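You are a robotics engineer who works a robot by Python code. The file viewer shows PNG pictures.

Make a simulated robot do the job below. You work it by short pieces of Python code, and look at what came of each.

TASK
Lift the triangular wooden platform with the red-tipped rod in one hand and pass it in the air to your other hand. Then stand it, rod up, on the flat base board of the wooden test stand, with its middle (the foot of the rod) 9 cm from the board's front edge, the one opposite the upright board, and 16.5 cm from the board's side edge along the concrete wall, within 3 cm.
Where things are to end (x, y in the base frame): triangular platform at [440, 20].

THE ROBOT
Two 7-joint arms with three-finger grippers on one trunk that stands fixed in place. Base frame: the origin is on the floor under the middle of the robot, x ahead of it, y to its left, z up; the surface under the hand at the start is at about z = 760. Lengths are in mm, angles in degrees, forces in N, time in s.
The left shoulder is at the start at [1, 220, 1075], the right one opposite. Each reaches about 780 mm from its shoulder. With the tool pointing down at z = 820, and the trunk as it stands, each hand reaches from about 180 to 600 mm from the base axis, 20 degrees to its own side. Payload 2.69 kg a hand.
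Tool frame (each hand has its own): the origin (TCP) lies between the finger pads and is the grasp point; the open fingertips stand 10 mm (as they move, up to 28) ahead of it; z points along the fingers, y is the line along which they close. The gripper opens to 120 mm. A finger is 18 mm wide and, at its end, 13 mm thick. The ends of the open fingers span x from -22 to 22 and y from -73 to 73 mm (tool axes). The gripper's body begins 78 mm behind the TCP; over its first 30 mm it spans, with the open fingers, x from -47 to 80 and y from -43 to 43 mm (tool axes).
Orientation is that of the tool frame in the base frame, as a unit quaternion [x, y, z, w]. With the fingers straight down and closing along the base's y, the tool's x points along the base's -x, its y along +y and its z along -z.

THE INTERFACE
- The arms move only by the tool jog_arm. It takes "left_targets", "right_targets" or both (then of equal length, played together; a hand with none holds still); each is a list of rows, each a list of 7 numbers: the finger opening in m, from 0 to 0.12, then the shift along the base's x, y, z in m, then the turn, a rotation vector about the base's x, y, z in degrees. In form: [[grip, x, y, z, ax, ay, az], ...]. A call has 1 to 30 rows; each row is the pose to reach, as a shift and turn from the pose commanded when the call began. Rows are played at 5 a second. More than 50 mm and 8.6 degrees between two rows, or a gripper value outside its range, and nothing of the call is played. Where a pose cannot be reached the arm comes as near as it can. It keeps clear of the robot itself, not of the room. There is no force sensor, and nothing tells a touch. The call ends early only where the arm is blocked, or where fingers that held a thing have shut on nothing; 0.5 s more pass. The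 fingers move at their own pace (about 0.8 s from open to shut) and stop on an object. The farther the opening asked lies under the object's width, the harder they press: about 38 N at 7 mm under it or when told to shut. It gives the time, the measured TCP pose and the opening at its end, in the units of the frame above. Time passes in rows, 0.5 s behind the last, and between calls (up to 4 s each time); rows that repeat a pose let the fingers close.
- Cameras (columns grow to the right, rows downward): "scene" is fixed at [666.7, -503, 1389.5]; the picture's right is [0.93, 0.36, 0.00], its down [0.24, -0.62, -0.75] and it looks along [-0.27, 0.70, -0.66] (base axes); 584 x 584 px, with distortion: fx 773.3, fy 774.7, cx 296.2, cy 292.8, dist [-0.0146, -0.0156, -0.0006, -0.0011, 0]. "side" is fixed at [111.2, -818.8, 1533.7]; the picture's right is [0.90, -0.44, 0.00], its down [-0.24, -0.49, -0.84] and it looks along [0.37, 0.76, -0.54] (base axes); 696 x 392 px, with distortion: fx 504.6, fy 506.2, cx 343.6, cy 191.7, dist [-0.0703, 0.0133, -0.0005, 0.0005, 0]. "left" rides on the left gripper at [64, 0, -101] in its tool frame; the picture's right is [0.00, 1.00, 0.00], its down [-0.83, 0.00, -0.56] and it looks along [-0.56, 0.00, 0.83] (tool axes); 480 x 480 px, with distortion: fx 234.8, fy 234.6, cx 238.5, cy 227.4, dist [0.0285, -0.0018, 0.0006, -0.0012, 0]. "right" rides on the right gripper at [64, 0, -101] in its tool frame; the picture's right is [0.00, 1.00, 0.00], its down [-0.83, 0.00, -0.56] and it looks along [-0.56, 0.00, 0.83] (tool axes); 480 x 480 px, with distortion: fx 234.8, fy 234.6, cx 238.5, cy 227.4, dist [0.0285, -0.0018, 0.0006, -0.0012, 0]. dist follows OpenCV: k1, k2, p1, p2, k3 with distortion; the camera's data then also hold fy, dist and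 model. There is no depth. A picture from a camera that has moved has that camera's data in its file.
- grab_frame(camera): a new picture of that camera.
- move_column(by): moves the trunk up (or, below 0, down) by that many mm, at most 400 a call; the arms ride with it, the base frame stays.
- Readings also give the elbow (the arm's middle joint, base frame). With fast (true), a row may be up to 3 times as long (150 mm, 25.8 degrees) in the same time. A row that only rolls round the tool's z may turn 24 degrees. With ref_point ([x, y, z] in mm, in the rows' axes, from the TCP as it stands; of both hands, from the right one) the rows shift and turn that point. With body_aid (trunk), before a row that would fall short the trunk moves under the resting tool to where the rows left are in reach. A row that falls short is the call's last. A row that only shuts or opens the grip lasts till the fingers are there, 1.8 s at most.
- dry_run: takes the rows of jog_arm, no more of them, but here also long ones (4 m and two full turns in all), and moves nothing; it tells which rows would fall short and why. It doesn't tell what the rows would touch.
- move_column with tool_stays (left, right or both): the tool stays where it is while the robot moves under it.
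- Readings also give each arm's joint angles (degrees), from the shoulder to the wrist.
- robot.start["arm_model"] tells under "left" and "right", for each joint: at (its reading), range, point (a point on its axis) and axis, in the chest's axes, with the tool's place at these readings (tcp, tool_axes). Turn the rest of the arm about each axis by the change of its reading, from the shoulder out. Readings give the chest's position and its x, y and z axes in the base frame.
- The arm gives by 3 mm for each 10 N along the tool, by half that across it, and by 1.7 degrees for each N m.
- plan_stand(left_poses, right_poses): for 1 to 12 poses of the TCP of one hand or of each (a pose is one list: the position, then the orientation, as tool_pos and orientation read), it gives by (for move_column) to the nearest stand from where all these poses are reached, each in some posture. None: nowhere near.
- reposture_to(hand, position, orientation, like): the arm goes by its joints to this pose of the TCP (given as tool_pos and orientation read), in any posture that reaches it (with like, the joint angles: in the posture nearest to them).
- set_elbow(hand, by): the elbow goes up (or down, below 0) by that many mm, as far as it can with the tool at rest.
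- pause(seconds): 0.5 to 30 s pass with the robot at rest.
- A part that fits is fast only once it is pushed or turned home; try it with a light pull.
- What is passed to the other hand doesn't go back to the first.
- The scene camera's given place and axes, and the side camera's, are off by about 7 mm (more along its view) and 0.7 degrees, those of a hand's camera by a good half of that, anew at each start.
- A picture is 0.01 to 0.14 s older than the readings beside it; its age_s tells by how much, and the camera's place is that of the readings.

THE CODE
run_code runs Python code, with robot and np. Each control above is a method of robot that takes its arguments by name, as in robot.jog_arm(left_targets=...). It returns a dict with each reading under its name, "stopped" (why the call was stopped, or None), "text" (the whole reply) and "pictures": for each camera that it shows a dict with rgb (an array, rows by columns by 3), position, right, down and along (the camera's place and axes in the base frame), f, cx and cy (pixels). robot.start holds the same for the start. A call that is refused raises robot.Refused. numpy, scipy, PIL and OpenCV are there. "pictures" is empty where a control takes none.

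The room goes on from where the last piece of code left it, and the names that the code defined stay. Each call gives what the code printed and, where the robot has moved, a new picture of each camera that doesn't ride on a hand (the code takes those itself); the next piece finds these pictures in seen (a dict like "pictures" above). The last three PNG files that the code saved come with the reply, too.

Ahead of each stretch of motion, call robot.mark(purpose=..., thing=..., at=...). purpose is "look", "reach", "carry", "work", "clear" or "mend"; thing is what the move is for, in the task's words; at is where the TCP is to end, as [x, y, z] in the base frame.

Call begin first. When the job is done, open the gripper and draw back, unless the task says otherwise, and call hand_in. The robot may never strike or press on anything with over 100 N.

Request:
begin()

```text
The code runs in /workdir/runs/start0.
clock: 0.0
left_tool_pos: [422.7, 193.4, 971.8]
left_orientation: [0.0, 1.0, 0.001, 0.0]
left_gripper_width: 120.1
left_joint angles: [154.3, 7.1, 13.0, 89.9, -15.0, -59.8, 14.9]
left_elbow: [180.3, 250.0, 1306.1]
right_tool_pos: [376.5, -152.7, 1064.6]
right_orientation: [0.001, 1.0, 0.001, -0.001]
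right_gripper_width: 120.1
right_joint angles: [147.5, 29.2, 58.5, 90.5, -47.7, -88.9, 48.6]
right_elbow: [182.2, -341.0, 1270.2]
trunk travel left (down, up): [-438.0, 0.0]
chest position: [-20.1, 0.0, 1078.6]
chest axes: [[0.9924, -0.0002, -0.1234], [0.0002, 1.0, 0.0], [0.1234, 0.0, 0.9924]]
at 0 s; pictures: scene, side
```

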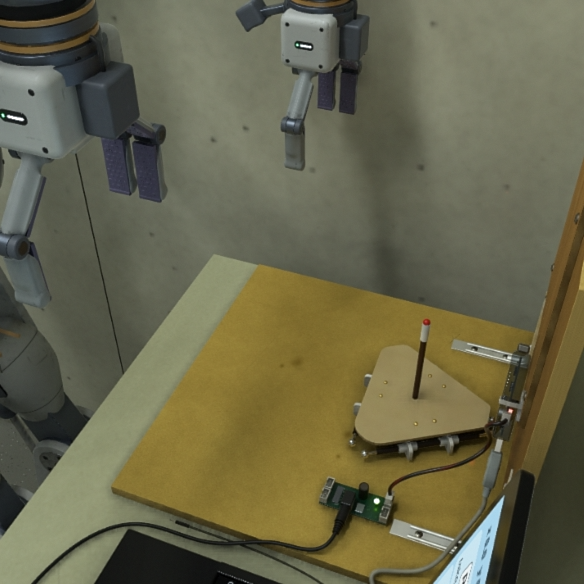

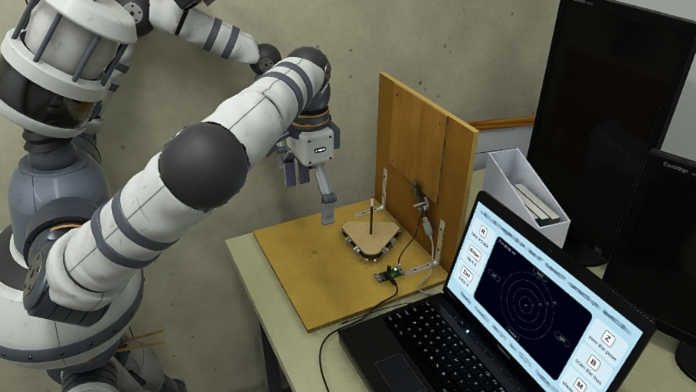

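```python
from PIL import Image
import cv2
print(robot.start.keys())
print(robot.start['arm_model'])
P={}
for c in ['scene','side','left','right']:
    r=robot.grab_frame(camera=c)
    P[c]=r['pictures'][c]
    print(c,{k:v for k,v in P[c].items() if k!='rgb'})
def save(p,name,box=None,s=2):
    im=Image.fromarray(p['rgb'] if isinstance(p,dict) else p)
    if box: im=im.crop(box)
    im=im.resize((int(im.width*s),int(im.height*s)),Image.BICUBIC); im.save(name)
save(P['scene'],'a.png',(320,290,560,540),4)
save(P['left'],'b.png'); save(P['right'],'c.png')
```

```text
dict_keys(['stopped', 'text', 'clock', 'left_tool_pos', 'left_orientation', 'left_gripper_width', 'left_joint angles', 'left_elbow', 'right_tool_pos', 'right_orientation', 'right_gripper_width', 'right_joint angles', 'right_elbow', 'trunk travel left (down, up)', 'chest position', 'chest axes', 'pictures', 'arm_model'])
{'left': {'at': [154.28, 7.13, 12.97, 89.9, -14.96, -59.78, 14.91], 'range': [[-66.0, 170.0], [-23.0, 147.0], [-147.0, 147.0], [2.0, 144.0], [-164.0, 164.0], [-115.0, 115.0], [-172.0, 172.0]], 'point': [[20.0, 154.2, 0.0], [20.0, 220.2, 0.0], [57.6, 231.0, 78.1], [170.6, 250.0, 249.0], [259.4, 234.4, 240.3], [422.2, 193.7, 167.8], [429.0, 193.7, 113.3]], 'axis': [[0.0, -1.0, 0.0], [-0.9009, 0.0, 0.4341], [-0.4307, -0.124, -0.8939], [0.1497, 0.967, -0.2063], [-0.8907, 0.2225, 0.3964], [-0.2555, -0.9663, -0.0317], [-0.1234, 0.0001, 0.9924]], 'slides': [False, False, False, False, False, False, False], 'tcp': [449.4, 193.7, -50.9], 'tool_axes': [[-0.9924, 0.0001, -0.1234], [0.0001, 1.0, -0.0001], [0.1234, -0.0001, -0.9924]]}, 'right': {'at': [147.52, 29.22, 58.55, 90.54, -47.7, -88.91, 48.61], 'range': [[-66.0, 170.0], [-23.0, 147.0], [-147.0, 147.0], [2.0, 144.0], [-164.0, 164.0], [-115.0, 115.0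], [-172.0, 172.0]], 'point': [[20.0, -154.2, 0.0], [20.0, -220.2, 0.0], [61.0, -262.9, 64.3], [175.3, -341.3, 216.4], [245.5, -290.5, 242.8], [366.0, -153.6, 254.5], [372.8, -153.5, 199.9]], 'axis': [[0.0, -1.0, 0.0], [0.8435, 0.0, -0.5371], [0.4687, -0.4881, 0.7362], [-0.5828, 0.4554, 0.673], [0.6594, 0.7491, 0.0641], [0.7435, -0.6624, 0.0921], [0.1239, 0.0012, -0.9923]], 'slides': [False, False, False, False, False, False, False], 'tcp': [393.3, -153.3, 35.8], 'tool_axes': [[-0.9923, 0.0016, -0.1239], [0.0014, 1.0, 0.0014], [0.1239, 0.0012, -0.9923]]}}
scene {'position': array([ 666.7, -503. , 1389.5]), 'right': array([0.9337, 0.358 , 0.    ]), 'down': array([ 0.2367, -0.6175, -0.7501]), 'along': array([-0.2685,  0.7004, -0.6613]), 'f': 773.3, 'cx': 296.2, 'cy': 292.8, 'fy': 774.7, 'dist': array([-0.0146, -0.0156, -0.0006, -0.0011,  0.    ]), 'model': 'radial', 'age_s': 0.062}
side {'position': array([ 111.2, -818.8, 1533.7]), 'right': array([ 0.8988, -0.4384,  0.    ]), 'down': array([-0.2367, -0.4853, -0.8417]), 'along': array([ 0.369 ,  0.7565, -0.5399]), 'f': 504.6, 'cx': 343.6, 'cy': 191.7, 'fy': 506.2, 'dist': array([-0.0703,  0.0133, -0.0005,  0.0005,  0.    ]), 'model': 'radial', 'age_s': 0.068}
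left {'position': array([ 355.5,  194.7, 1072.8]), 'right': array([ 6.5e-03,  1.0e+00, -5.0e-04]), 'down': array([ 0.8313, -0.0051,  0.5557]), 'along': array([ 0.5557, -0.004 , -0.8313]), 'f': 234.8, 'cx': 238.5, 'cy': 227.4, 'fy': 234.6, 'dist': array([ 0.0285, -0.0018,  0.0006, -0.0012,  0.    ]), 'model': 'radial', 'age_s': 0.077}
right {'position': array([ 311. , -153. , 1164.6]), 'right': array([-0.0038,  1.    ,  0.0018]), 'down': array([0.831 , 0.0022, 0.5563]), 'along': array([ 0.5563,  0.0036, -0.831 ]), 'f': 234.8, 'cx': 238.5, 'cy': 227.4, 'fy': 234.6, 'dist': array([ 0.0285, -0.0018,  0.0006, -0.0012,  0.    ]), 'model': 'radial', 'age_s': 0.079}
at 0 s; pictures: a.png, b.png, c.png
```

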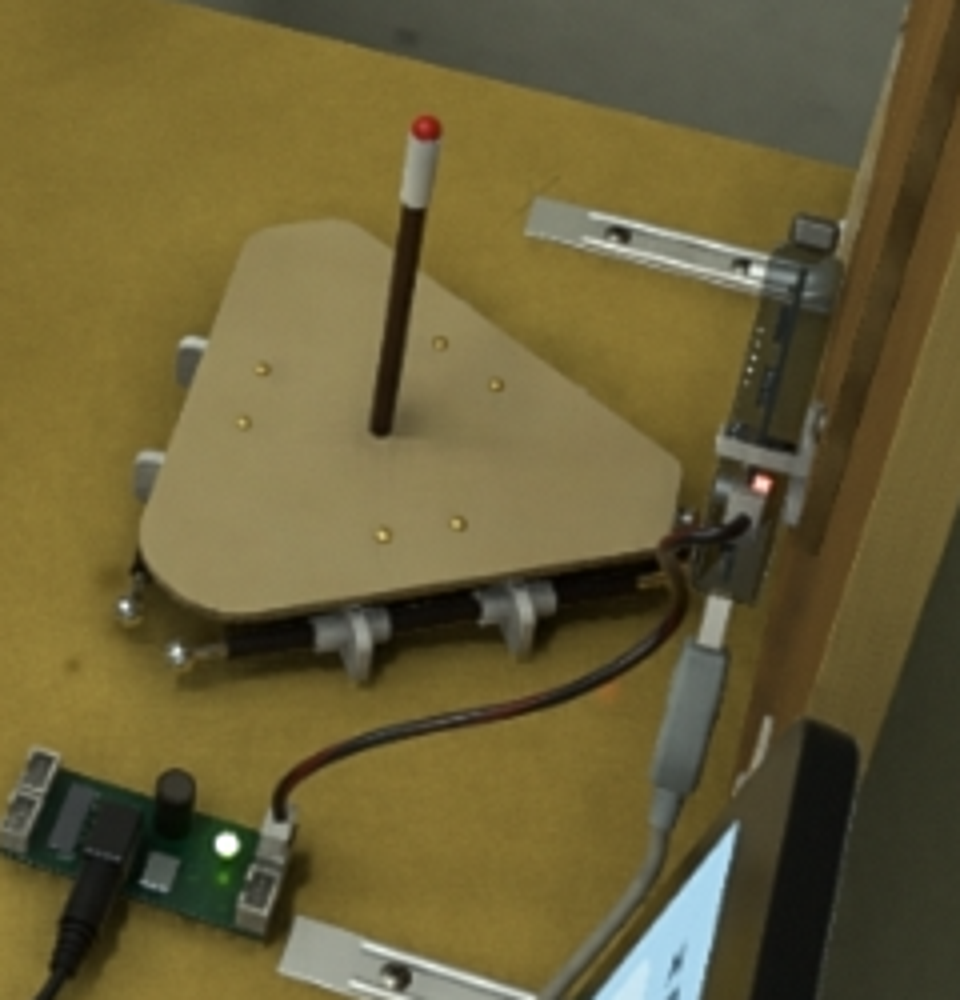

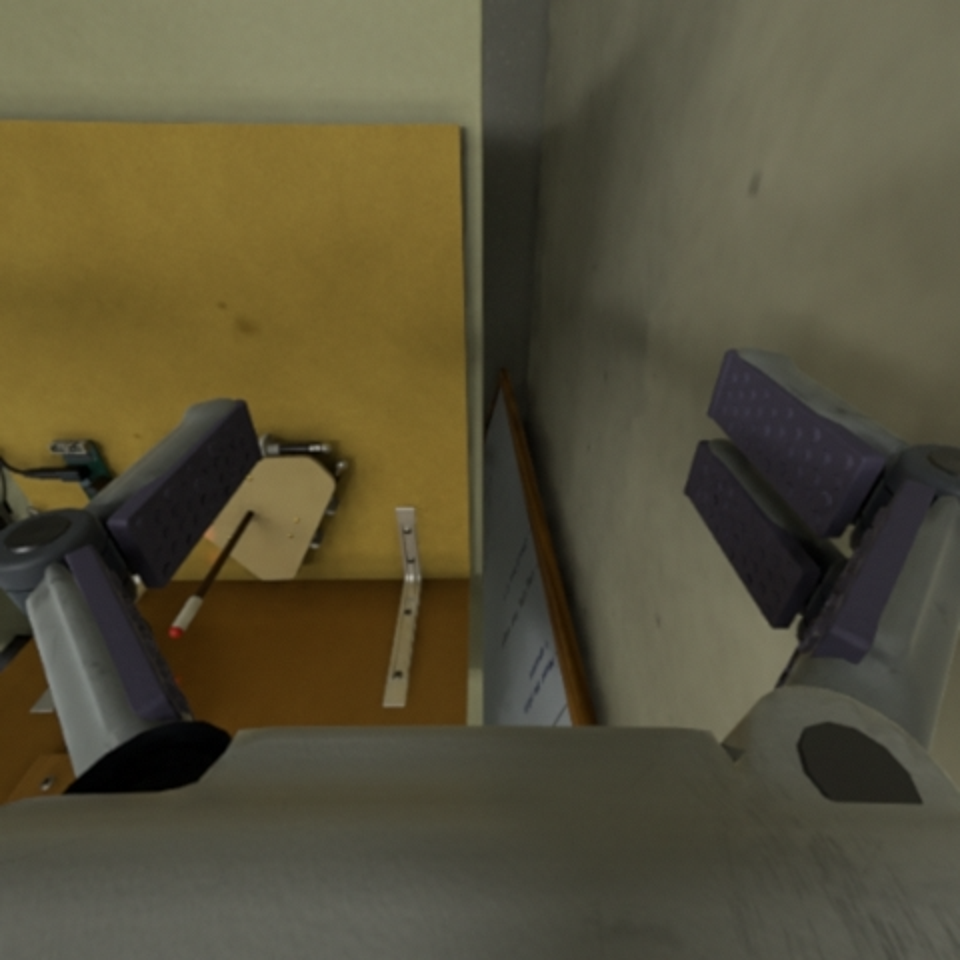

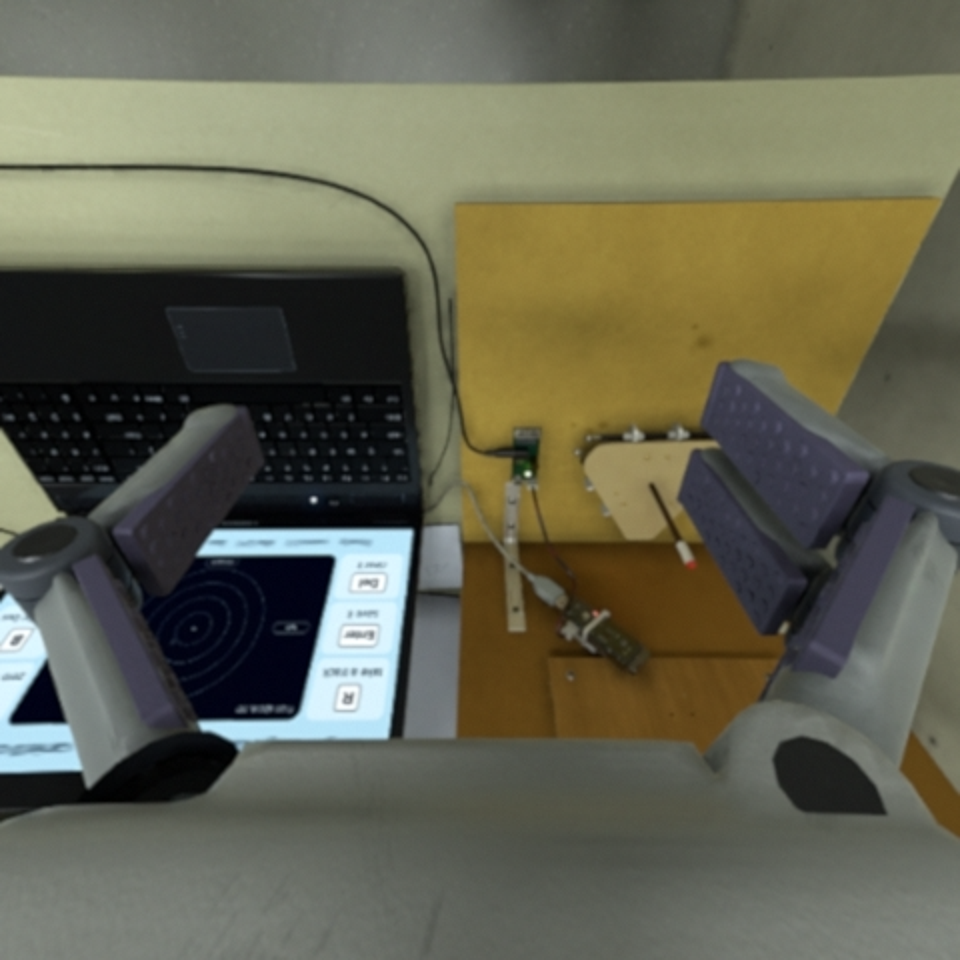

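```python
save(P['side'],'a.png',(320,170,460,300),7)
save(P['left'],'b.png',(70,200,200,330),7); save(P['right'],'c.png',(250,190,380,350),6)
```

```text
at 0 s; pictures: a.png, b.png, c.png
```

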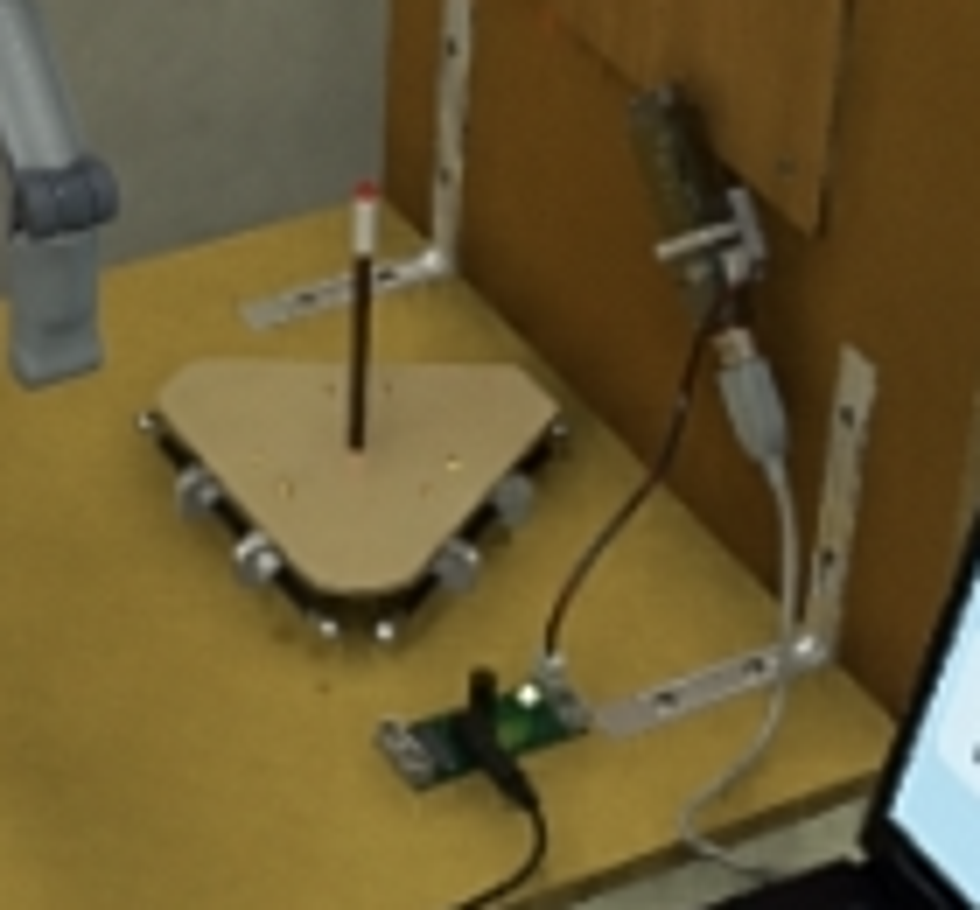

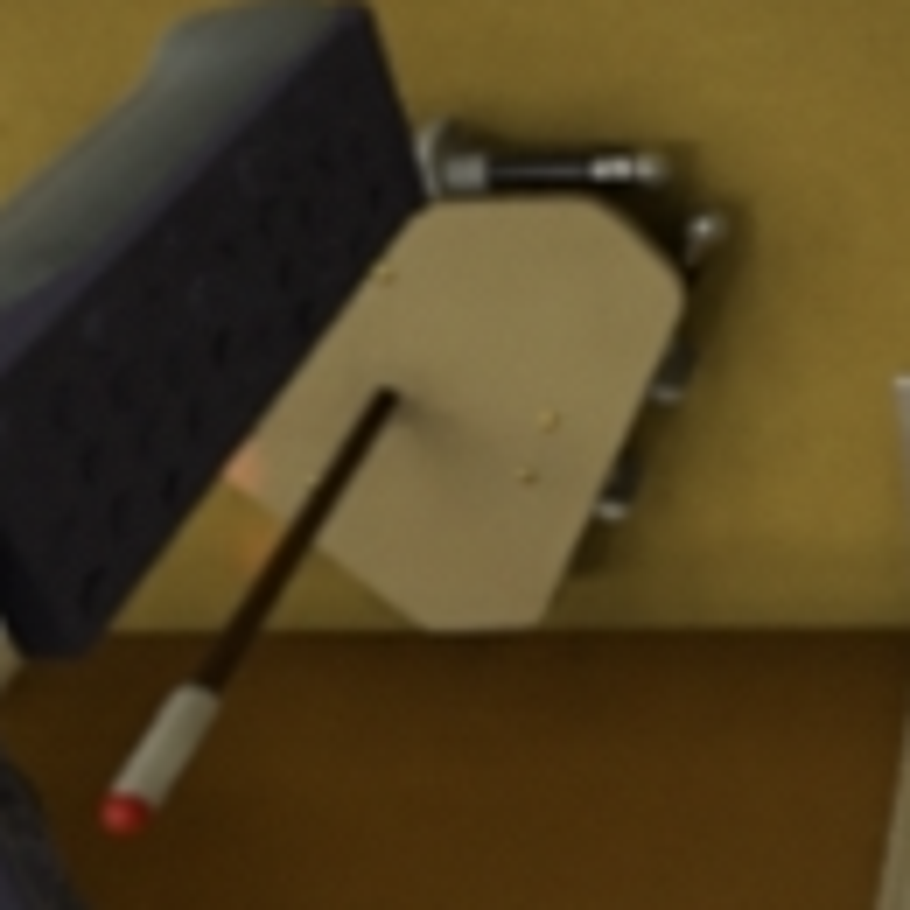

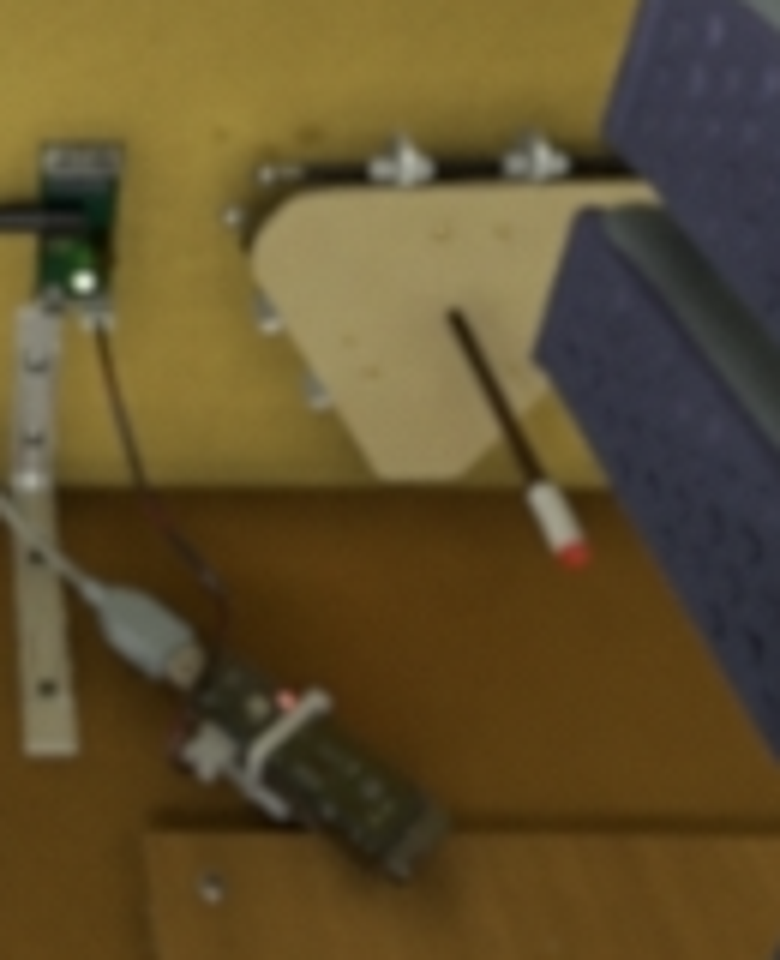

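```python
def ray(p,u,v):
    K=np.array([[p['f'],0,p['cx']],[0,p['fy'],p['cy']],[0,0,1.]])
    x,y=cv2.undistortPoints(np.array([[[u,v]]],float),K,np.array(p['dist']))[0,0]
    d=x*p['right']+y*p['down']+p['along']; return np.array(p['position']),d/np.linalg.norm(d)
def proj(p,X):
    X=np.atleast_2d(np.array(X,float))-p['position']
    c=np.stack([X@p['right'],X@p['down'],X@p['along']],1)
    K=np.array([[p['f'],0,p['cx']],[0,p['fy'],p['cy']],[0,0,1.]])
    return cv2.projectPoints(c,np.zeros(3),np.zeros(3),K,np.array(p['dist']))[0][:,0]
def tri(obs):
    A=np.zeros((3,3));b=np.zeros(3);R=[]
    for p,u,v in obs:
        o,d=ray(p,u,v);M=np.eye(3)-np.outer(d,d);A+=M;b+=M@o;R.append((o,M))
    X=np.linalg.solve(A,b)
    return X.round(1),[round(float(np.linalg.norm(M@(X-o))),1) for o,M in R]
def onz(p,u,v,z):
    o,d=ray(p,u,v);return (o+d*(z-o[2])/d[2]).round(1)
def cr(x,y,x0,y0,s): return (x0+(x+.5)/s-.5,y0+(y+.5)/s-.5)
sc=lambda x,y:(P['scene'],*cr(x,y,320,290,4))
sd=lambda x,y:(P['side'],*cr(x,y,320,170,7))
lf=lambda x,y:(P['left'],*cr(x,y,70,200,7))
rt=lambda x,y:(P['right'],*cr(x,y,250,190,6))
L2=lambda x,y:(P['left'],*cr(x,y,0,0,2))
R2=lambda x,y:(P['right'],*cr(x,y,0,0,2))
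F={'tip':[sc(426,128),sd(366,191),lf(123,815),rt(573,556)],
'white bottom':[sc(413,206),sd(363,256),lf(203,692),rt(542,487)],
'foot':[sc(380,431),sd(356,447),lf(388,395),rt(455,314)],
'ball1':[sc(128,609),sd(327,629),rt(266,174)],
'ball2':[sc(178,655),sd(386,632),rt(233,216)],
'board FL':[(P['scene'],260,265),(P['side'],253,231),L2(461,126),R2(938,198)],
'board FR':[(P['scene'],111,487),(P['side'],307,329),R2(456,204)],
'board BL':[sd(380,200),L2(469,579)],
'brk L':[sc(535,216),sd(247,316),L2(405,507)],
'brk R':[sc(287,945),sd(605,722),rt(38,307)],
'led':[sc(226,845),sd(528,693),rt(84,280)],
'redled':[sc(762,483),rt(287,699)],
'sensor top':[sc(816,230),sd(655,95),rt(425,850)],
'far corner L':[sc(680,462),sd(517,366),lf(540,622),rt(462,478)],
'far corner R':[sd(560,408),lf(428,628),rt(383,478)],
'left corner a':[sc(340,219),sd(190,360),lf(686,290)],
'left corner b':[sc(248,240),sd(157,398),lf(592,200)],
}
for k,v in F.items(): print(k,*tri(v))
print(tri(F['tip'][2:]),tri(F['foot'][2:]),tri(F['tip'][:2]),tri(F['foot'][:2]))
for u,v in [(381,73),(474,131)]:
    o,d=ray(P['side'],u,v); print(o+d*(690-o[0])/d[0])
```

```text
tip [592.8  19.2 900.9] [1.3, 0.9, 0.7, 0.7]
white bottom [592.6  19.6 875.5] [1.2, 0.7, 0.6, 0.5]
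foot [592.7  20.  795.6] [1.4, 0.7, 0.8, 0.6]
ball1 [548.  -43.9 779.9] [0.8, 1.0, 0.9]
ball2 [564.1 -53.1 780. ] [0.4, 0.2, 0.4]
board FL [350.5 186.8 768.2] [2.6, 2.1, 0.8, 2.4]
board FR [ 350.  -167.4  768.9] [0.4, 1.6, 1.3]
board BL [693.6 184.3 772. ] [1.2, 1.2]
brk L [609.9 133.8 771.9] [2.1, 1.7, 2.0]
brk R [ 609.6 -114.3  771.1] [0.3, 1.2, 1.3]
led [ 590.1 -100.1  780.4] [0.4, 0.4, 0.6]
redled [683.8 -38.3 877. ] [1.3, 1.3]
sensor top [681.6 -11.2 929.4] [0.4, 1.2, 1.0]
far corner L [665.9  36.9 795.5] [0.8, 0.3, 1.0, 0.9]
far corner R [666.4   9.2 795.6] [0.6, 0.3, 0.8]
left corner a [564.1  89.5 796.1] [1.1, 1.2, 0.5]
left corner b [542.8  74.1 795.4] [1.3, 1.4, 1.3]
(array([592.5,  18.5, 900.6]), [0.0, 0.0]) (array([591.7,  19.6, 796.2]), [0.2, 0.2]) (array([593.6,  22.2, 899. ]), [0.2, 0.2]) (array([593.7,  22.5, 793.6]), [0.4, 0.4])
[ 690.          168.0551433  1131.27385135]
[ 690.         -175.68750178 1131.50219941]
at 0 s; pictures: none, as the robot has not moved
```

```python
from scipy.spatial.transform import Rotation as Rot
print('wall foot',onz(*L2(548,20),0),onz(*L2(533,300),0),onz(*R2(735,60),0),onz(P['scene'],100,402,0))
print('wall spot',tri([L2(755,183),(P['scene'],246,128)]),tri([L2(755,183),(P['scene'],213,140)]),tri([L2(755,183),(P['scene'],281,214)]))
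S=robot.start
def toolpts(h,st,pts):
    R=Rot.from_quat(st[h+'_orientation']);return R.apply(pts)+np.array(st[h+'_tool_pos'])
def overlay(p,pts,name,box,s):
    im=Image.fromarray(p['rgb']).crop(box);im=np.array(im.resize((im.width*s,im.height*s),Image.BICUBIC))
    for i,(u,v) in enumerate(proj(p,pts)):
        c=(int((u-box[0]+.5)*s),int((v-box[1]+.5)*s));cv2.circle(im,c,3,(255,0,0),-1);cv2.putText(im,str(i),c,0,.5,(255,255,0))
    Image.fromarray(im).save(name)
pts=np.array([[0,0,0],[22,60,10],[-22,60,10],[4,60,10],[-4,60,10],[9,-73,10],[-9,-73,10],[64,0,-101],[80,0,-78],[-47,-43,-78],[0,0,-165],[0,-73,-30],[22,60,-30]],float)
overlay(P['scene'],toolpts('left',S,pts),'a.png',(220,0,400,190),5)
overlay(P['scene'],toolpts('right',S,pts),'b.png',(0,0,200,320),3)
overlay(P['side'],np.vstack([toolpts('right',S,pts),toolpts('left',S,pts)]),'c.png',(220,30,400,240),5)
```

```text
wall foot [195.9 314.    0. ] [653.6 317.    0. ] [193.3 333.9   0. ] [-188.4  443.1    0. ]
wall spot (array([344.6, 239.4, 946.7]), [25.9, 25.9]) (array([330.7, 219.8, 951.1]), [46.0, 46.0]) (array([355. , 324.9, 772. ]), [29.3, 29.3])
at 0 s; pictures: a.png, b.png, c.png
```

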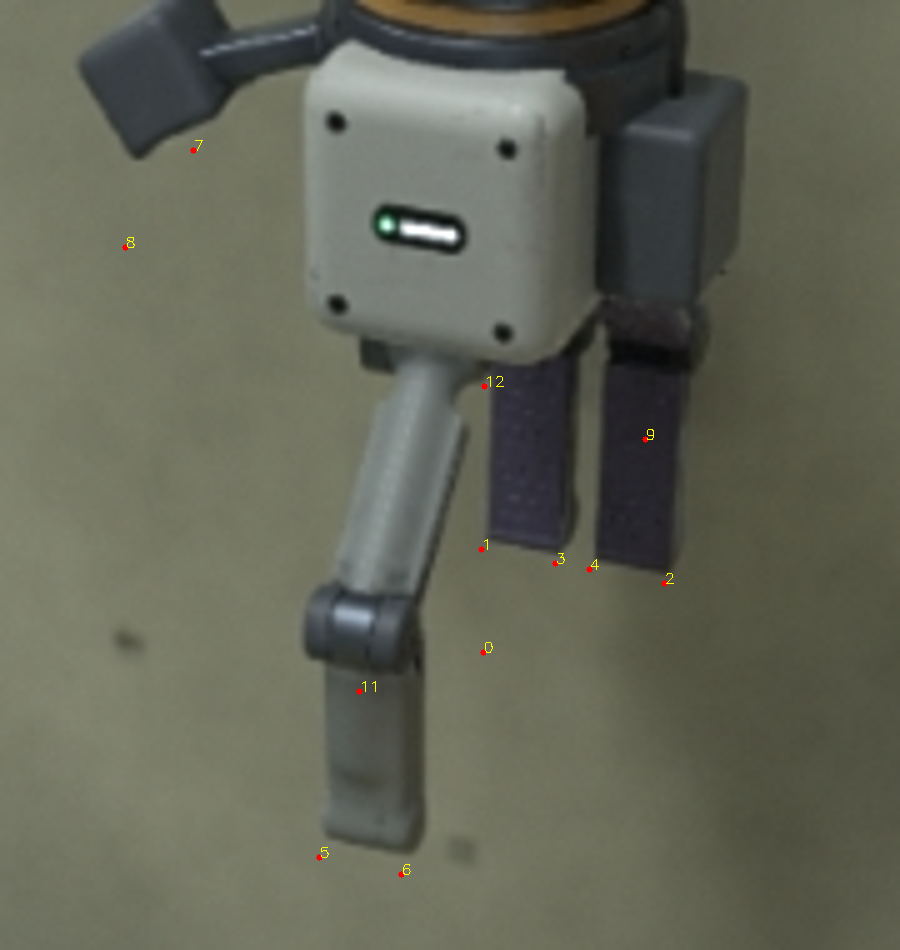

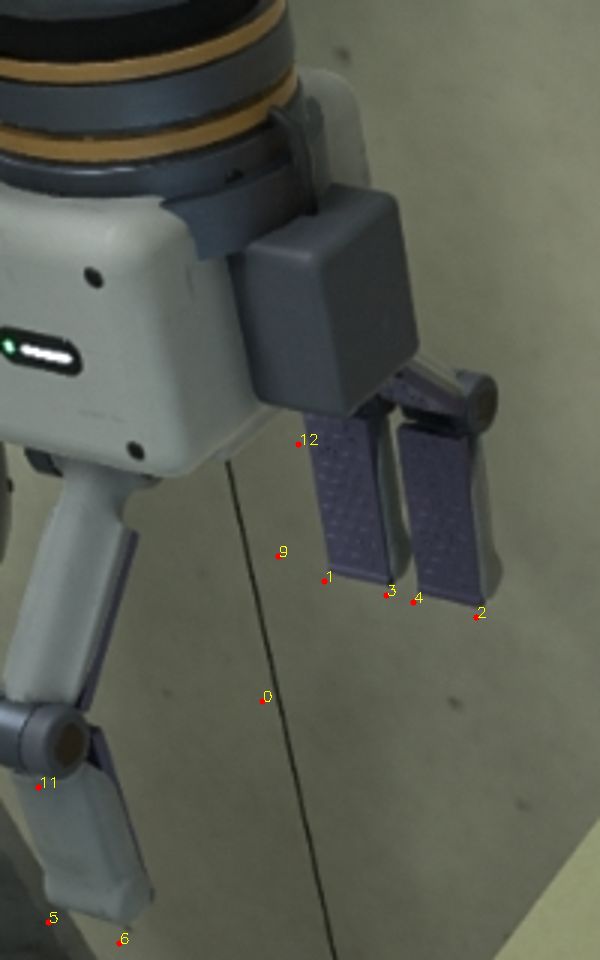

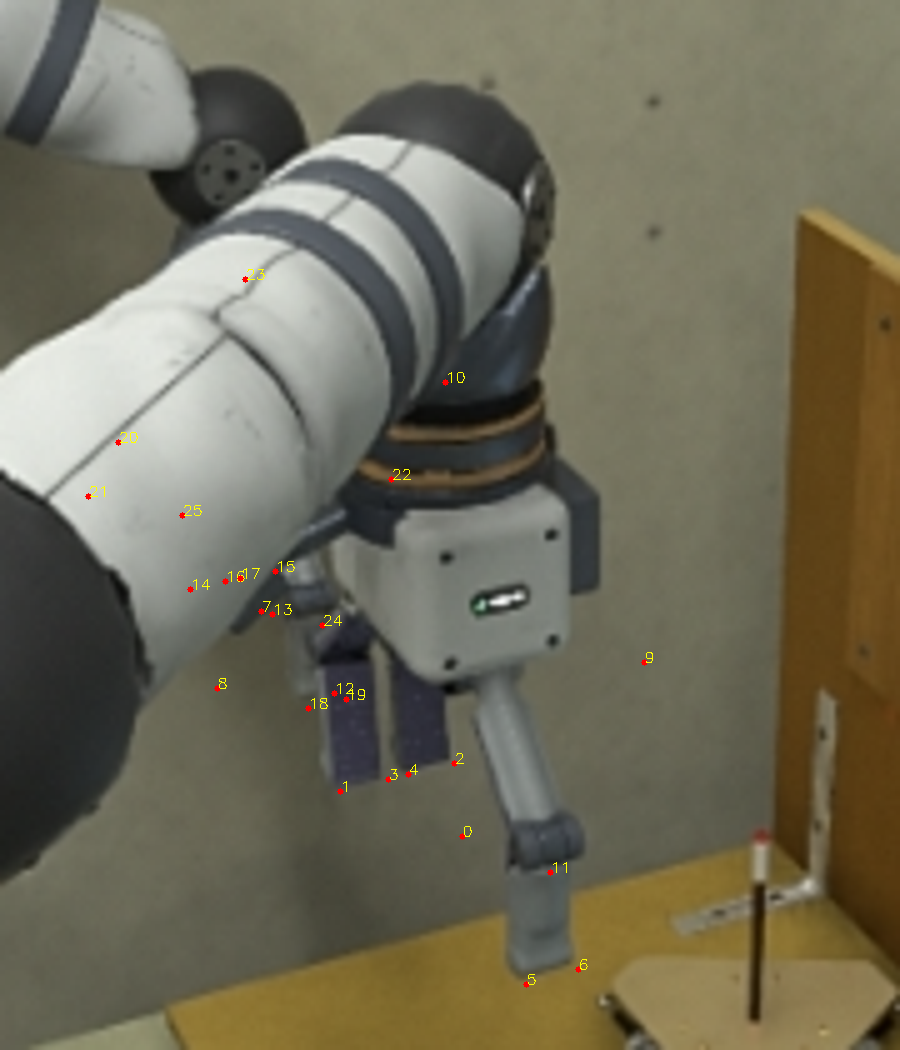

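```python
def ony(p,u,v,y):
    o,d=ray(p,u,v);return (o+d*(y-o[1])/d[1]).round(1)
for y in (300,315,330,360,400):
    X=ony(*L2(755,183),y);X2=ony(*L2(658,620),y);print(y,X,proj(P['scene'],X).round(),proj(P['side'],X).round(),X2,proj(P['scene'],X2).round(),proj(P['side'],X2).round())
print(tri([R2(933,740),(P['scene'],507,187)]),tri([R2(886,377),(P['scene'],281,214)]))
def Rtool(az,tilt,camup=False):
    a,t=np.radians([az,tilt]);z=np.array([np.cos(a)*np.cos(t),np.sin(a)*np.cos(t),-np.sin(t)]);y=np.array([-np.sin(a),np.cos(a),0])
    if camup:y=-y
    return Rot.from_matrix(np.stack([np.cross(y,z),y,z],1))
cmd={h:(np.array(S[h+'_tool_pos'],float),Rot.from_quat(S[h+'_orientation'])) for h in('left','right')}
def row(h,g,p,R): return [g/1000,*((np.array(p)-cmd[h][0])/1000).tolist(),*(R*cmd[h][1].inv()).as_rotvec(degrees=True).tolist()]
r=robot.dry_run(right_targets=[row('right',60,[580,13,880],Rtool(30,20))]);print(r)
r=robot.dry_run(left_targets=[row('left',60,[580,26,880],Rtool(-30,20))]);print(r)
```

```text
300 [370.8 300.  864.6] [[305. 158.]] [[244. 176.]] [592.8 300.  894.3] [[482. 172.]] [[322. 148.]]
315 [373. 315. 835.] [[310. 172.]] [[245. 183.]] [626.6 315.  868.8] [[509. 189.]] [[331. 151.]]
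330 [375.1 330.  805.3] [[315. 185.]] [[245. 189.]] [660.4 330.  843.4] [[534. 206.]] [[340. 154.]]
360 [379.5 360.  746. ] [[325. 210.]] [[246. 201.]] [728.  360.  792.6] [[583. 237.]] [[356. 160.]]
400 [385.3 400.  666.9] [[336. 239.]] [[246. 216.]] [818.1 400.  724.7] [[643. 275.]] [[375. 167.]]
(array([ 633.2,  133.3, 1000.1]), [11.3, 11.3]) (array([422.9,  79. , 928.4]), [8.9, 8.9])
{'stopped': None, 'text': 'every row is in reach', 'every row is in reach': '', 'pictures': {}}
{'stopped': None, 'text': 'every row is in reach', 'every row is in reach': '', 'pictures': {}}
at 0 s; pictures: scene, side
```

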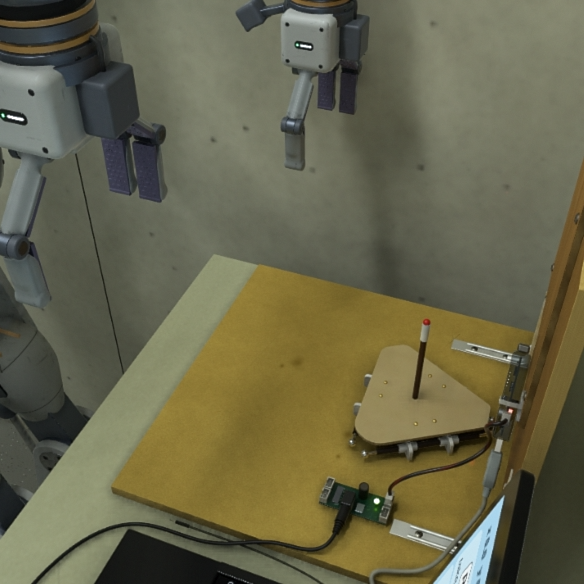

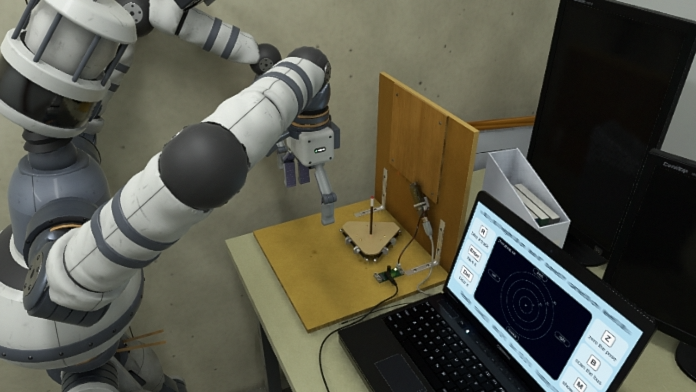

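```python
from scipy.spatial.transform import Slerp
AM=S['arm_model']
def fk(h,q,st=S):
    m=AM[h];R=np.eye(3);t=np.zeros(3);pts=[];ax=[]
    for i in range(7):
        p=R@np.array(m['point'][i])+t;a=R@np.array(m['axis'][i]);a/=np.linalg.norm(a)
        pts.append(p);ax.append(a)
        Q=Rot.from_rotvec(a*np.radians(q[i]-m['at'][i])).as_matrix();R=Q@R;t=Q@(t-p)+p
    C=np.array(st['chest axes']).T;c=np.array(st['chest position'])
    return C@(R@np.array(m['tcp'])+t)+c,Rot.from_matrix(C@R@np.array(m['tool_axes']).T),np.array(pts)@C.T+c,np.array(ax)@C.T
def ik(h,q,p,R,st=S):
    q=np.array(q,float)
    for it in range(40):
        P0,R0,pts,ax=fk(h,q,st);e=np.r_[(p-P0)/300,(R*R0.inv()).as_rotvec()]
        if np.linalg.norm(e)<1e-4:break
        J=np.vstack([np.cross(ax,P0-pts).T/300,ax.T]);q+=np.degrees(J.T@np.linalg.solve(J@J.T+1e-4*np.eye(6),e))
    return q
def sim(h,q,wps,n=12,st=S,every=4):
    p0,R0,_,_=fk(h,q,st)
    for p,R in wps:
        sl=Slerp([0,1],Rot.concatenate([R0,R]))
        for k in range(1,n+1):
            q=ik(h,q,p0+(np.array(p)-p0)*k/n,sl(k/n),st)
            if k%every==0:
                f=fk(h,q,st);print('  ',q.round(),'elbow',f[2][3].round(),'wrist',f[2][5].round())
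        p0,R0=np.array(p,float),R
    return q
for h in('left','right'):print(fk(h,S[h+'_joint angles'])[0],fk(h,S[h+'_joint angles'])[2][3])
for az,t in [(-20,50),(-28,50),(-25,45)]:
    R=Rtool(az,t);z=R.apply([0,0,1]);print('left',az,t)
    sim('left',S['left_joint angles'],[(np.array([592.5,19.5,886])-70*z,R),(np.array([592.5,19.5,886])-10*z,R),(np.array([480,20,980])-10*z,R),(np.array([480,20,980])-100*z,R)],every=6)
for cu in(True,False):
    R=Rtool(75,12,cu);z=R.apply([0,0,1]);print('right',cu)
    sim('right',S['right_joint angles'],[(np.array([480,20,922])-110*z,R),(np.array([480,20,922])-12*z,R),(np.array([440,20,828])-12*z,R)],every=4)
```

```text
[419.62586441 193.47241114 972.80045191] [ 179.90683799  249.79986161 1304.7348206 ]
[ 374.8022671  -153.52361171 1065.38043476] [ 180.61067993 -341.25347315 1271.6744974 ]
left -20 50
   [151.   1.  18.  92. -18. -35.  16.] elbow [ 192.  216. 1297.] wrist [ 412.  133. 1163.]
   [144.  -9.  17.  89. -22.  -8.  17.] elbow [ 215.  167. 1267.] wrist [ 417.   83. 1108.]
   [138. -10.  16.  83. -22.  -9.  17.] elbow [ 232.  160. 1243.] wrist [ 435.   77. 1085.]
   [132. -11.  16.  75. -22. -10.  17.] elbow [ 248.  155. 1216.] wrist [ 453.   70. 1062.]
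   [148. -12.  17.  93. -20.  -6.  20.] elbow [ 201.  151. 1277.] wrist [ 397.   70. 1109.]
   [162. -11.  21. 106. -19.  -7.  22.] elbow [ 145.  156. 1322.] wrist [ 341.   71. 1156.]
   [170.  -7.  23. 112. -19. -10.  21.] elbow [ 111.  174. 1343.] wrist [ 314.   81. 1191.]
   [177.  -3.  25. 115. -18. -15.  21.] elbow [  75.  195. 1358.] wrist [ 286.   90. 1225.]
left -28 50
   [150.   4.  19.  92. -19. -35.  11.] elbow [ 195.  231. 1294.] wrist [ 415.  144. 1163.]
   [141.  -0.  22.  88. -25. -10.   6.] elbow [ 228.  208. 1259.] wrist [ 428.  107. 1108.]
   [135.  -2.  22.  81. -26. -11.   6.] elbow [ 244.  199. 1236.] wrist [ 445.   98. 1085.]
   [129.  -4.  22.  74. -26. -12.   5.] elbow [ 259.  191. 1209.] wrist [ 462.   89. 1062.]
   [145.  -4.  21.  93. -24.  -7.   9.] elbow [ 214.  189. 1273.] wrist [ 405.   89. 1109.]
   [159.  -3.  23. 106. -22.  -7.  12.] elbow [ 160.  192. 1319.] wrist [ 349.   90. 1156.]
   [166.   1.  25. 111. -22. -11.  11.] elbow [ 127.  213. 1340.] wrist [ 324.  103. 1191.]
   [174.   6.  26. 115. -21. -16.  11.] elbow [  92.  236. 1353.] wrist [ 298.  117. 1225.]
left -25 45
   [152.   3.  18.  96. -19. -30.  14.] elbow [ 189.  227. 1299.] wrist [ 403.  144. 1158.]
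   [144.  -5.  17.  94. -24.   2.  12.] elbow [ 218.  186. 1268.] wrist [ 406.  106. 1091.]
   [138.  -7.  17.  88. -25.   1.  12.] elbow [ 235.  178. 1244.] wrist [ 426.   97. 1070.]
   [132.  -8.  17.  80. -25.  -0.  12.] elbow [ 251.  172. 1218.] wrist [ 445.   88. 1049.]
   [147.  -9.  17.  98. -22.   3.  15.] elbow [ 204.  166. 1278.] wrist [ 389.   89. 1096.]
   [162.  -8.  20. 111. -20.   3.  17.] elbow [ 148.  169. 1323.] wrist [ 332.   89. 1143.]
   [170.  -4.  22. 117. -20.  -0.  16.] elbow [ 112.  189. 1345.] wrist [ 303.  102. 1175.]
   [178.   1.  23. 122. -21.  -5.  16.] elbow [  74.  213. 1359.] wrist [ 275.  116. 1207.]
right True
   [135.  35.  57.  80. -30. -81.  62.] elbow [ 210. -367. 1217.] wrist [ 442. -229. 1218.]
   [122.  45.  58.  85. -14. -61.  74.] elbow [ 208. -410. 1155.] wrist [ 445. -289. 1108.]
   [102.  55.  67.  98.   9. -32.  72.] elbow [ 190. -442. 1080.] wrist [ 396. -292.  991.]
   [ 99.  50.  69.  96.  10. -29.  71.] elbow [ 209. -425. 1074.] wrist [ 405. -261.  984.]
   [ 97.  44.  71.  94.  11. -26.  70.] elbow [ 227. -405. 1067.] wrist [ 413. -230.  977.]
   [ 95.  39.  72.  90.  12. -23.  70.] elbow [ 243. -382. 1059.] wrist [ 421. -200.  970.]
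   [ 89.  40.  74.  92.  12. -22.  65.] elbow [ 237. -386. 1035.] wrist [ 408. -200.  939.]
   [ 83.  40.  77.  92.  12. -21.  60.] elbow [ 231. -388. 1012.] wrist [ 394. -200.  908.]
   [ 77.  40.  79.  92.  11. -21.  56.] elbow [ 223. -388.  989.] wrist [ 381. -200.  876.]
right False
   [143.  47.  61. 111. -64. -59.  36.] elbow [ 161. -415. 1223.] wrist [ 333. -206. 1221.]
   [124.  60.  66. 117. -68. -30.   2.] elbow [ 155. -460. 1140.] wrist [ 337. -262. 1114.]
   [ 76.  56. 103.  98. -28. -35. -79.] elbow [ 175. -446. 1014.] wrist [ 396. -292.  991.]
   [ 76.  51. 101.  96. -30. -31. -78.] elbow [ 194. -429. 1009.] wrist [ 405. -261.  984.]
   [ 77.  46.  99.  94. -32. -28. -77.] elbow [ 212. -409. 1004.] wrist [ 413. -230.  977.]
   [ 78.  40.  98.  90. -33. -26. -76.] elbow [ 228. -386. 1000.] wrist [ 421. -200.  970.]
   [ 72.  41.  99.  92. -33. -24. -80.] elbow [ 219. -389.  980.] wrist [ 408. -200.  939.]
   [ 67.  41. 100.  92. -33. -24. -85.] elbow [ 209. -389.  960.] wrist [ 394. -200.  908.]
   [ 61.  40. 102.  92. -33. -23. -89.] elbow [ 197. -387.  940.] wrist [ 381. -200.  876.]
at 0 s; pictures: none, as the robot has not moved
```

```python
r=robot.grab_frame(camera='left');print(r['text'])
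from scipy.interpolate import CubicSpline,PchipInterpolator
def ease(u): return u*u*(3-2*u)
def path(h,wps,n,g0,ts=None):
    # wps: list of (grip,pos,R); smooth path through them
    p0,R0=cmd[h]
    Y=np.array([[g0/1000,0,0,0,0,0,0]]+[row(h,*w) for w in wps])
    if ts is None:
        d=np.maximum(np.linalg.norm(np.diff(Y[:,1:4],axis=0),axis=1)/.05,np.linalg.norm(np.diff(Y[:,4:],axis=0),axis=1)/8.6)+1e-6
        ts=np.cumsum(d)/d.sum()
    f=PchipInterpolator(np.r_[0,ts],Y,axis=0)
    rows=f(ease(np.arange(1,n+1)/n));rows[:,0]=rows[:,0].clip(0,.12)
    D=np.diff(np.vstack([Y[0],rows]),axis=0)
    print(h,'max step',np.linalg.norm(D[:,1:4],axis=1).max().round(4),np.linalg.norm(D[:,4:],axis=1).max().round(1))
    return rows.tolist()
def go(left=None,right=None,**kw):
    a={}
    if left is not None:a['left_targets']=left
    if right is not None:a['right_targets']=right
    r=robot.jog_arm(**a,**kw)
    for h,rows in(('left',left),('right',right)):
        if rows is not None:
            cmd[h]=(cmd[h][0]+1000*np.array(rows[-1][1:4]),Rot.from_rotvec(rows[-1][4:],degrees=True)*cmd[h][1])
    print(r['text']);return r
RL=Rtool(-22,50);zL=RL.apply([0,0,1]);cap=np.array([592.5,19.3,886.5])
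preL=cap-70*zL
rowsL=path('left',[(55,preL,RL)],13,120)
print(preL,robot.dry_run(left_targets=rowsL)['text'])
```

```text
taken
left max step 0.0236 5.2
[550.78123945  36.15547337 940.12311102] every row is in reach
at 0 s; pictures: scene, side
```

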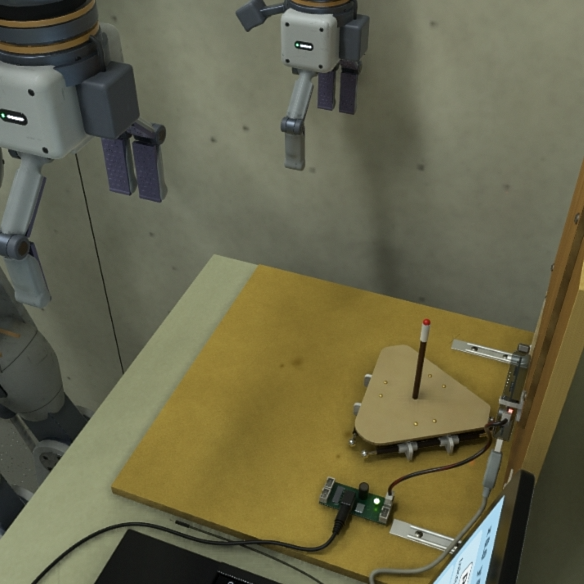

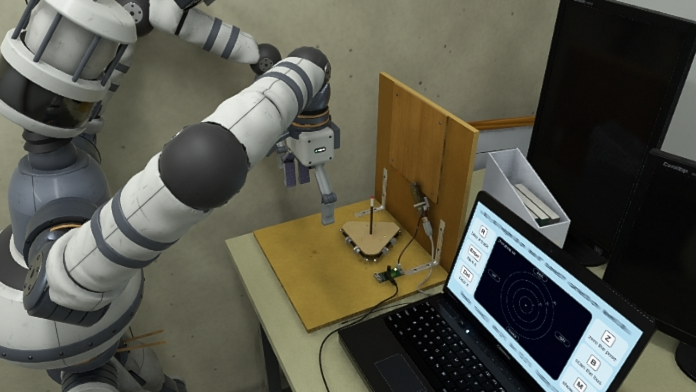

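```python
robot.mark(purpose='reach',thing='triangular wooden platform (by its red-tipped rod)',at=(cap-10*zL).round().tolist())
st=go(left=rowsL)
pl=robot.grab_frame(camera='left')['pictures']['left']
rod=np.array([[592.6,19.2,900.9],[592.6,19.5,875.5],[592.6,19.8,795.6]])
overlay(pl,np.vstack([rod,toolpts('left',st,np.array([[0,0,0],[0,0,70.]]))]),'a.png',(0,0,480,480),2)
print(pl['position'],toolpts('left',st,np.array([64,0,-101.])))
```

```text
clock: 3.0
left_tool_pos: [549.9, 35.1, 940.9]
left_orientation: [0.18, 0.923, -0.065, 0.335]
left_gripper_width: 56.0
left_joint angles: [144.0, -7.0, 18.2, 89.3, -21.7, -8.4, 13.6]
left_elbow: [216.5, 175.2, 1267.4]
right_tool_pos: [376.5, -152.7, 1064.6]
right_orientation: [0.001, 1.0, 0.001, -0.001]
right_gripper_width: 120.1
right_joint angles: [147.5, 29.2, 58.5, 90.6, -47.7, -88.9, 48.6]
right_elbow: [182.2, -341.0, 1270.2]
left joints allow a turn about the tool's z of: [230.0, -190.0]
trunk travel left (down, up): [-438.0, 0.0]
chest position: [-20.0, -0.1, 1078.6]
chest axes: [[0.9923, 0.0, -0.1235], [0.0, 1.0, 0.0001], [0.1235, -0.0001, 0.9923]]
[443.3  79.2 975.9] [444.34835873  77.84501164 977.35154325]
at 3 s; pictures: scene, side, a.png
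```

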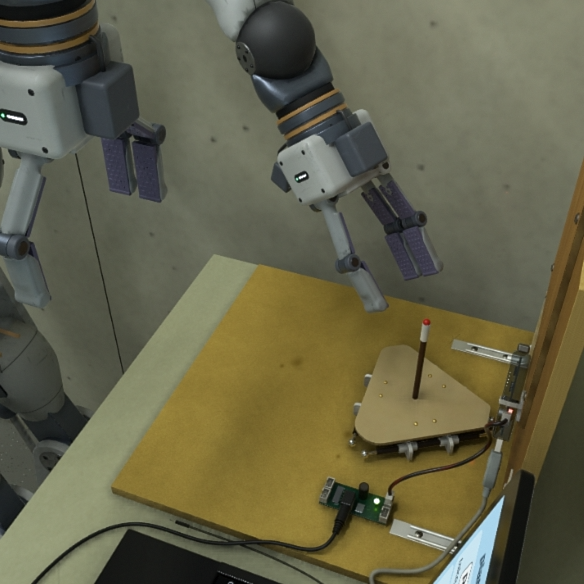

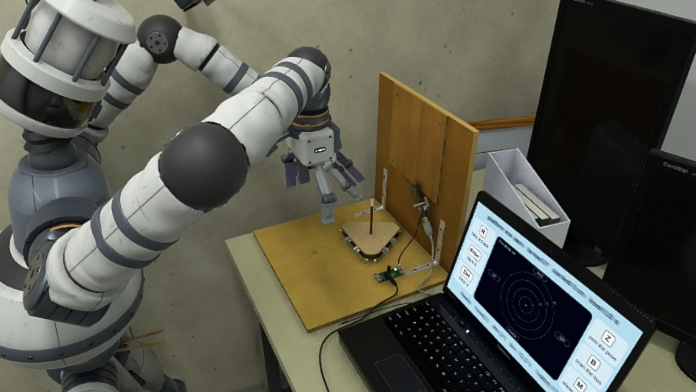

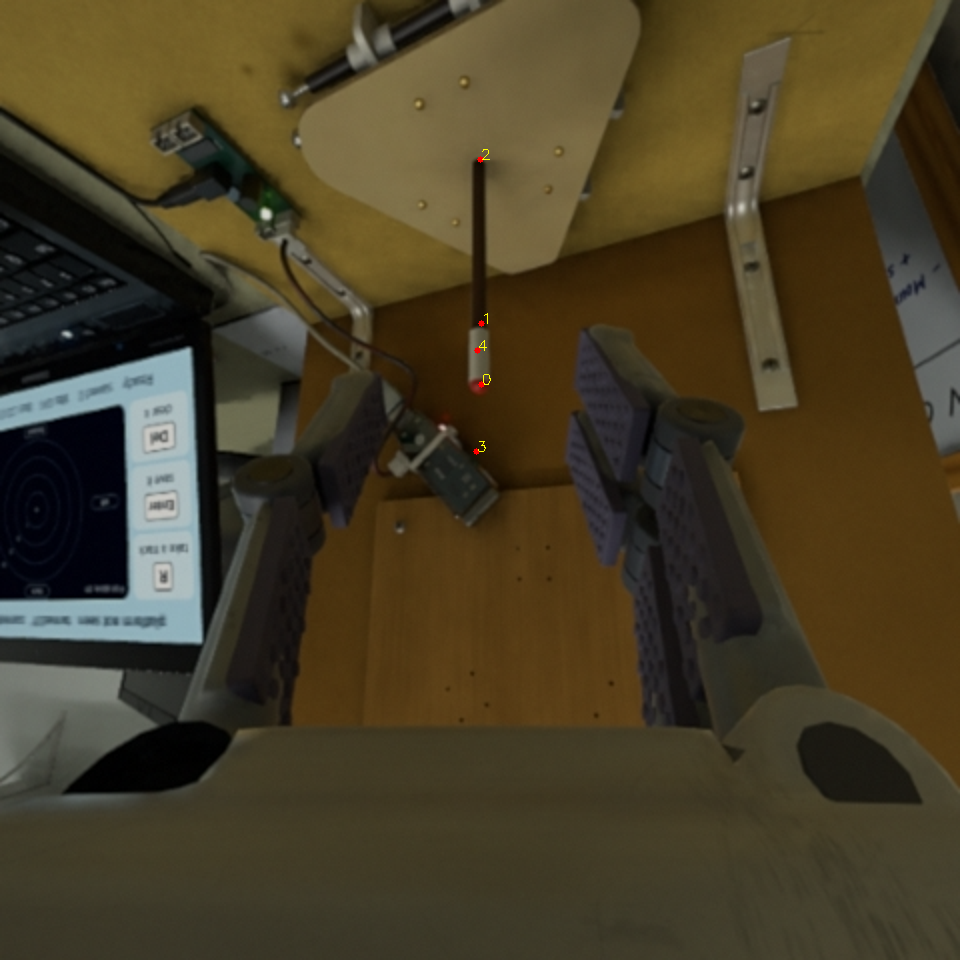

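```python
ps=seen['scene']
pp=np.array([[22,28,25],[4,28,25],[-4,28,25],[-22,28,25],[22,28,-12],[-22,28,-12],[9,-28,25],[-9,-28,25],[9,-28,-12],[-9,-28,-12]],float)
overlay(ps,np.vstack([toolpts('left',st,pp),rod]),'a.png',(320,190,480,410),4)
overlay(pl,np.vstack([toolpts('left',st,pp),rod]),'b.png',(130,130,350,310),4)
print(Rot.from_quat(st['left_orientation']).inv().apply(np.vstack([rod,cap])-st['left_tool_pos']))
```

```text
[[-9.29345570e+00  1.27483680e+00  5.99008053e+01]
 [ 7.08238053e+00  1.53739697e+00  7.93176292e+01]
 [ 5.84096346e+01  1.76673801e+00  1.40551283e+02]
 [ 4.13623787e-02  1.32118660e+00  7.08661609e+01]]
at 3 s; pictures: a.png, b.png
```

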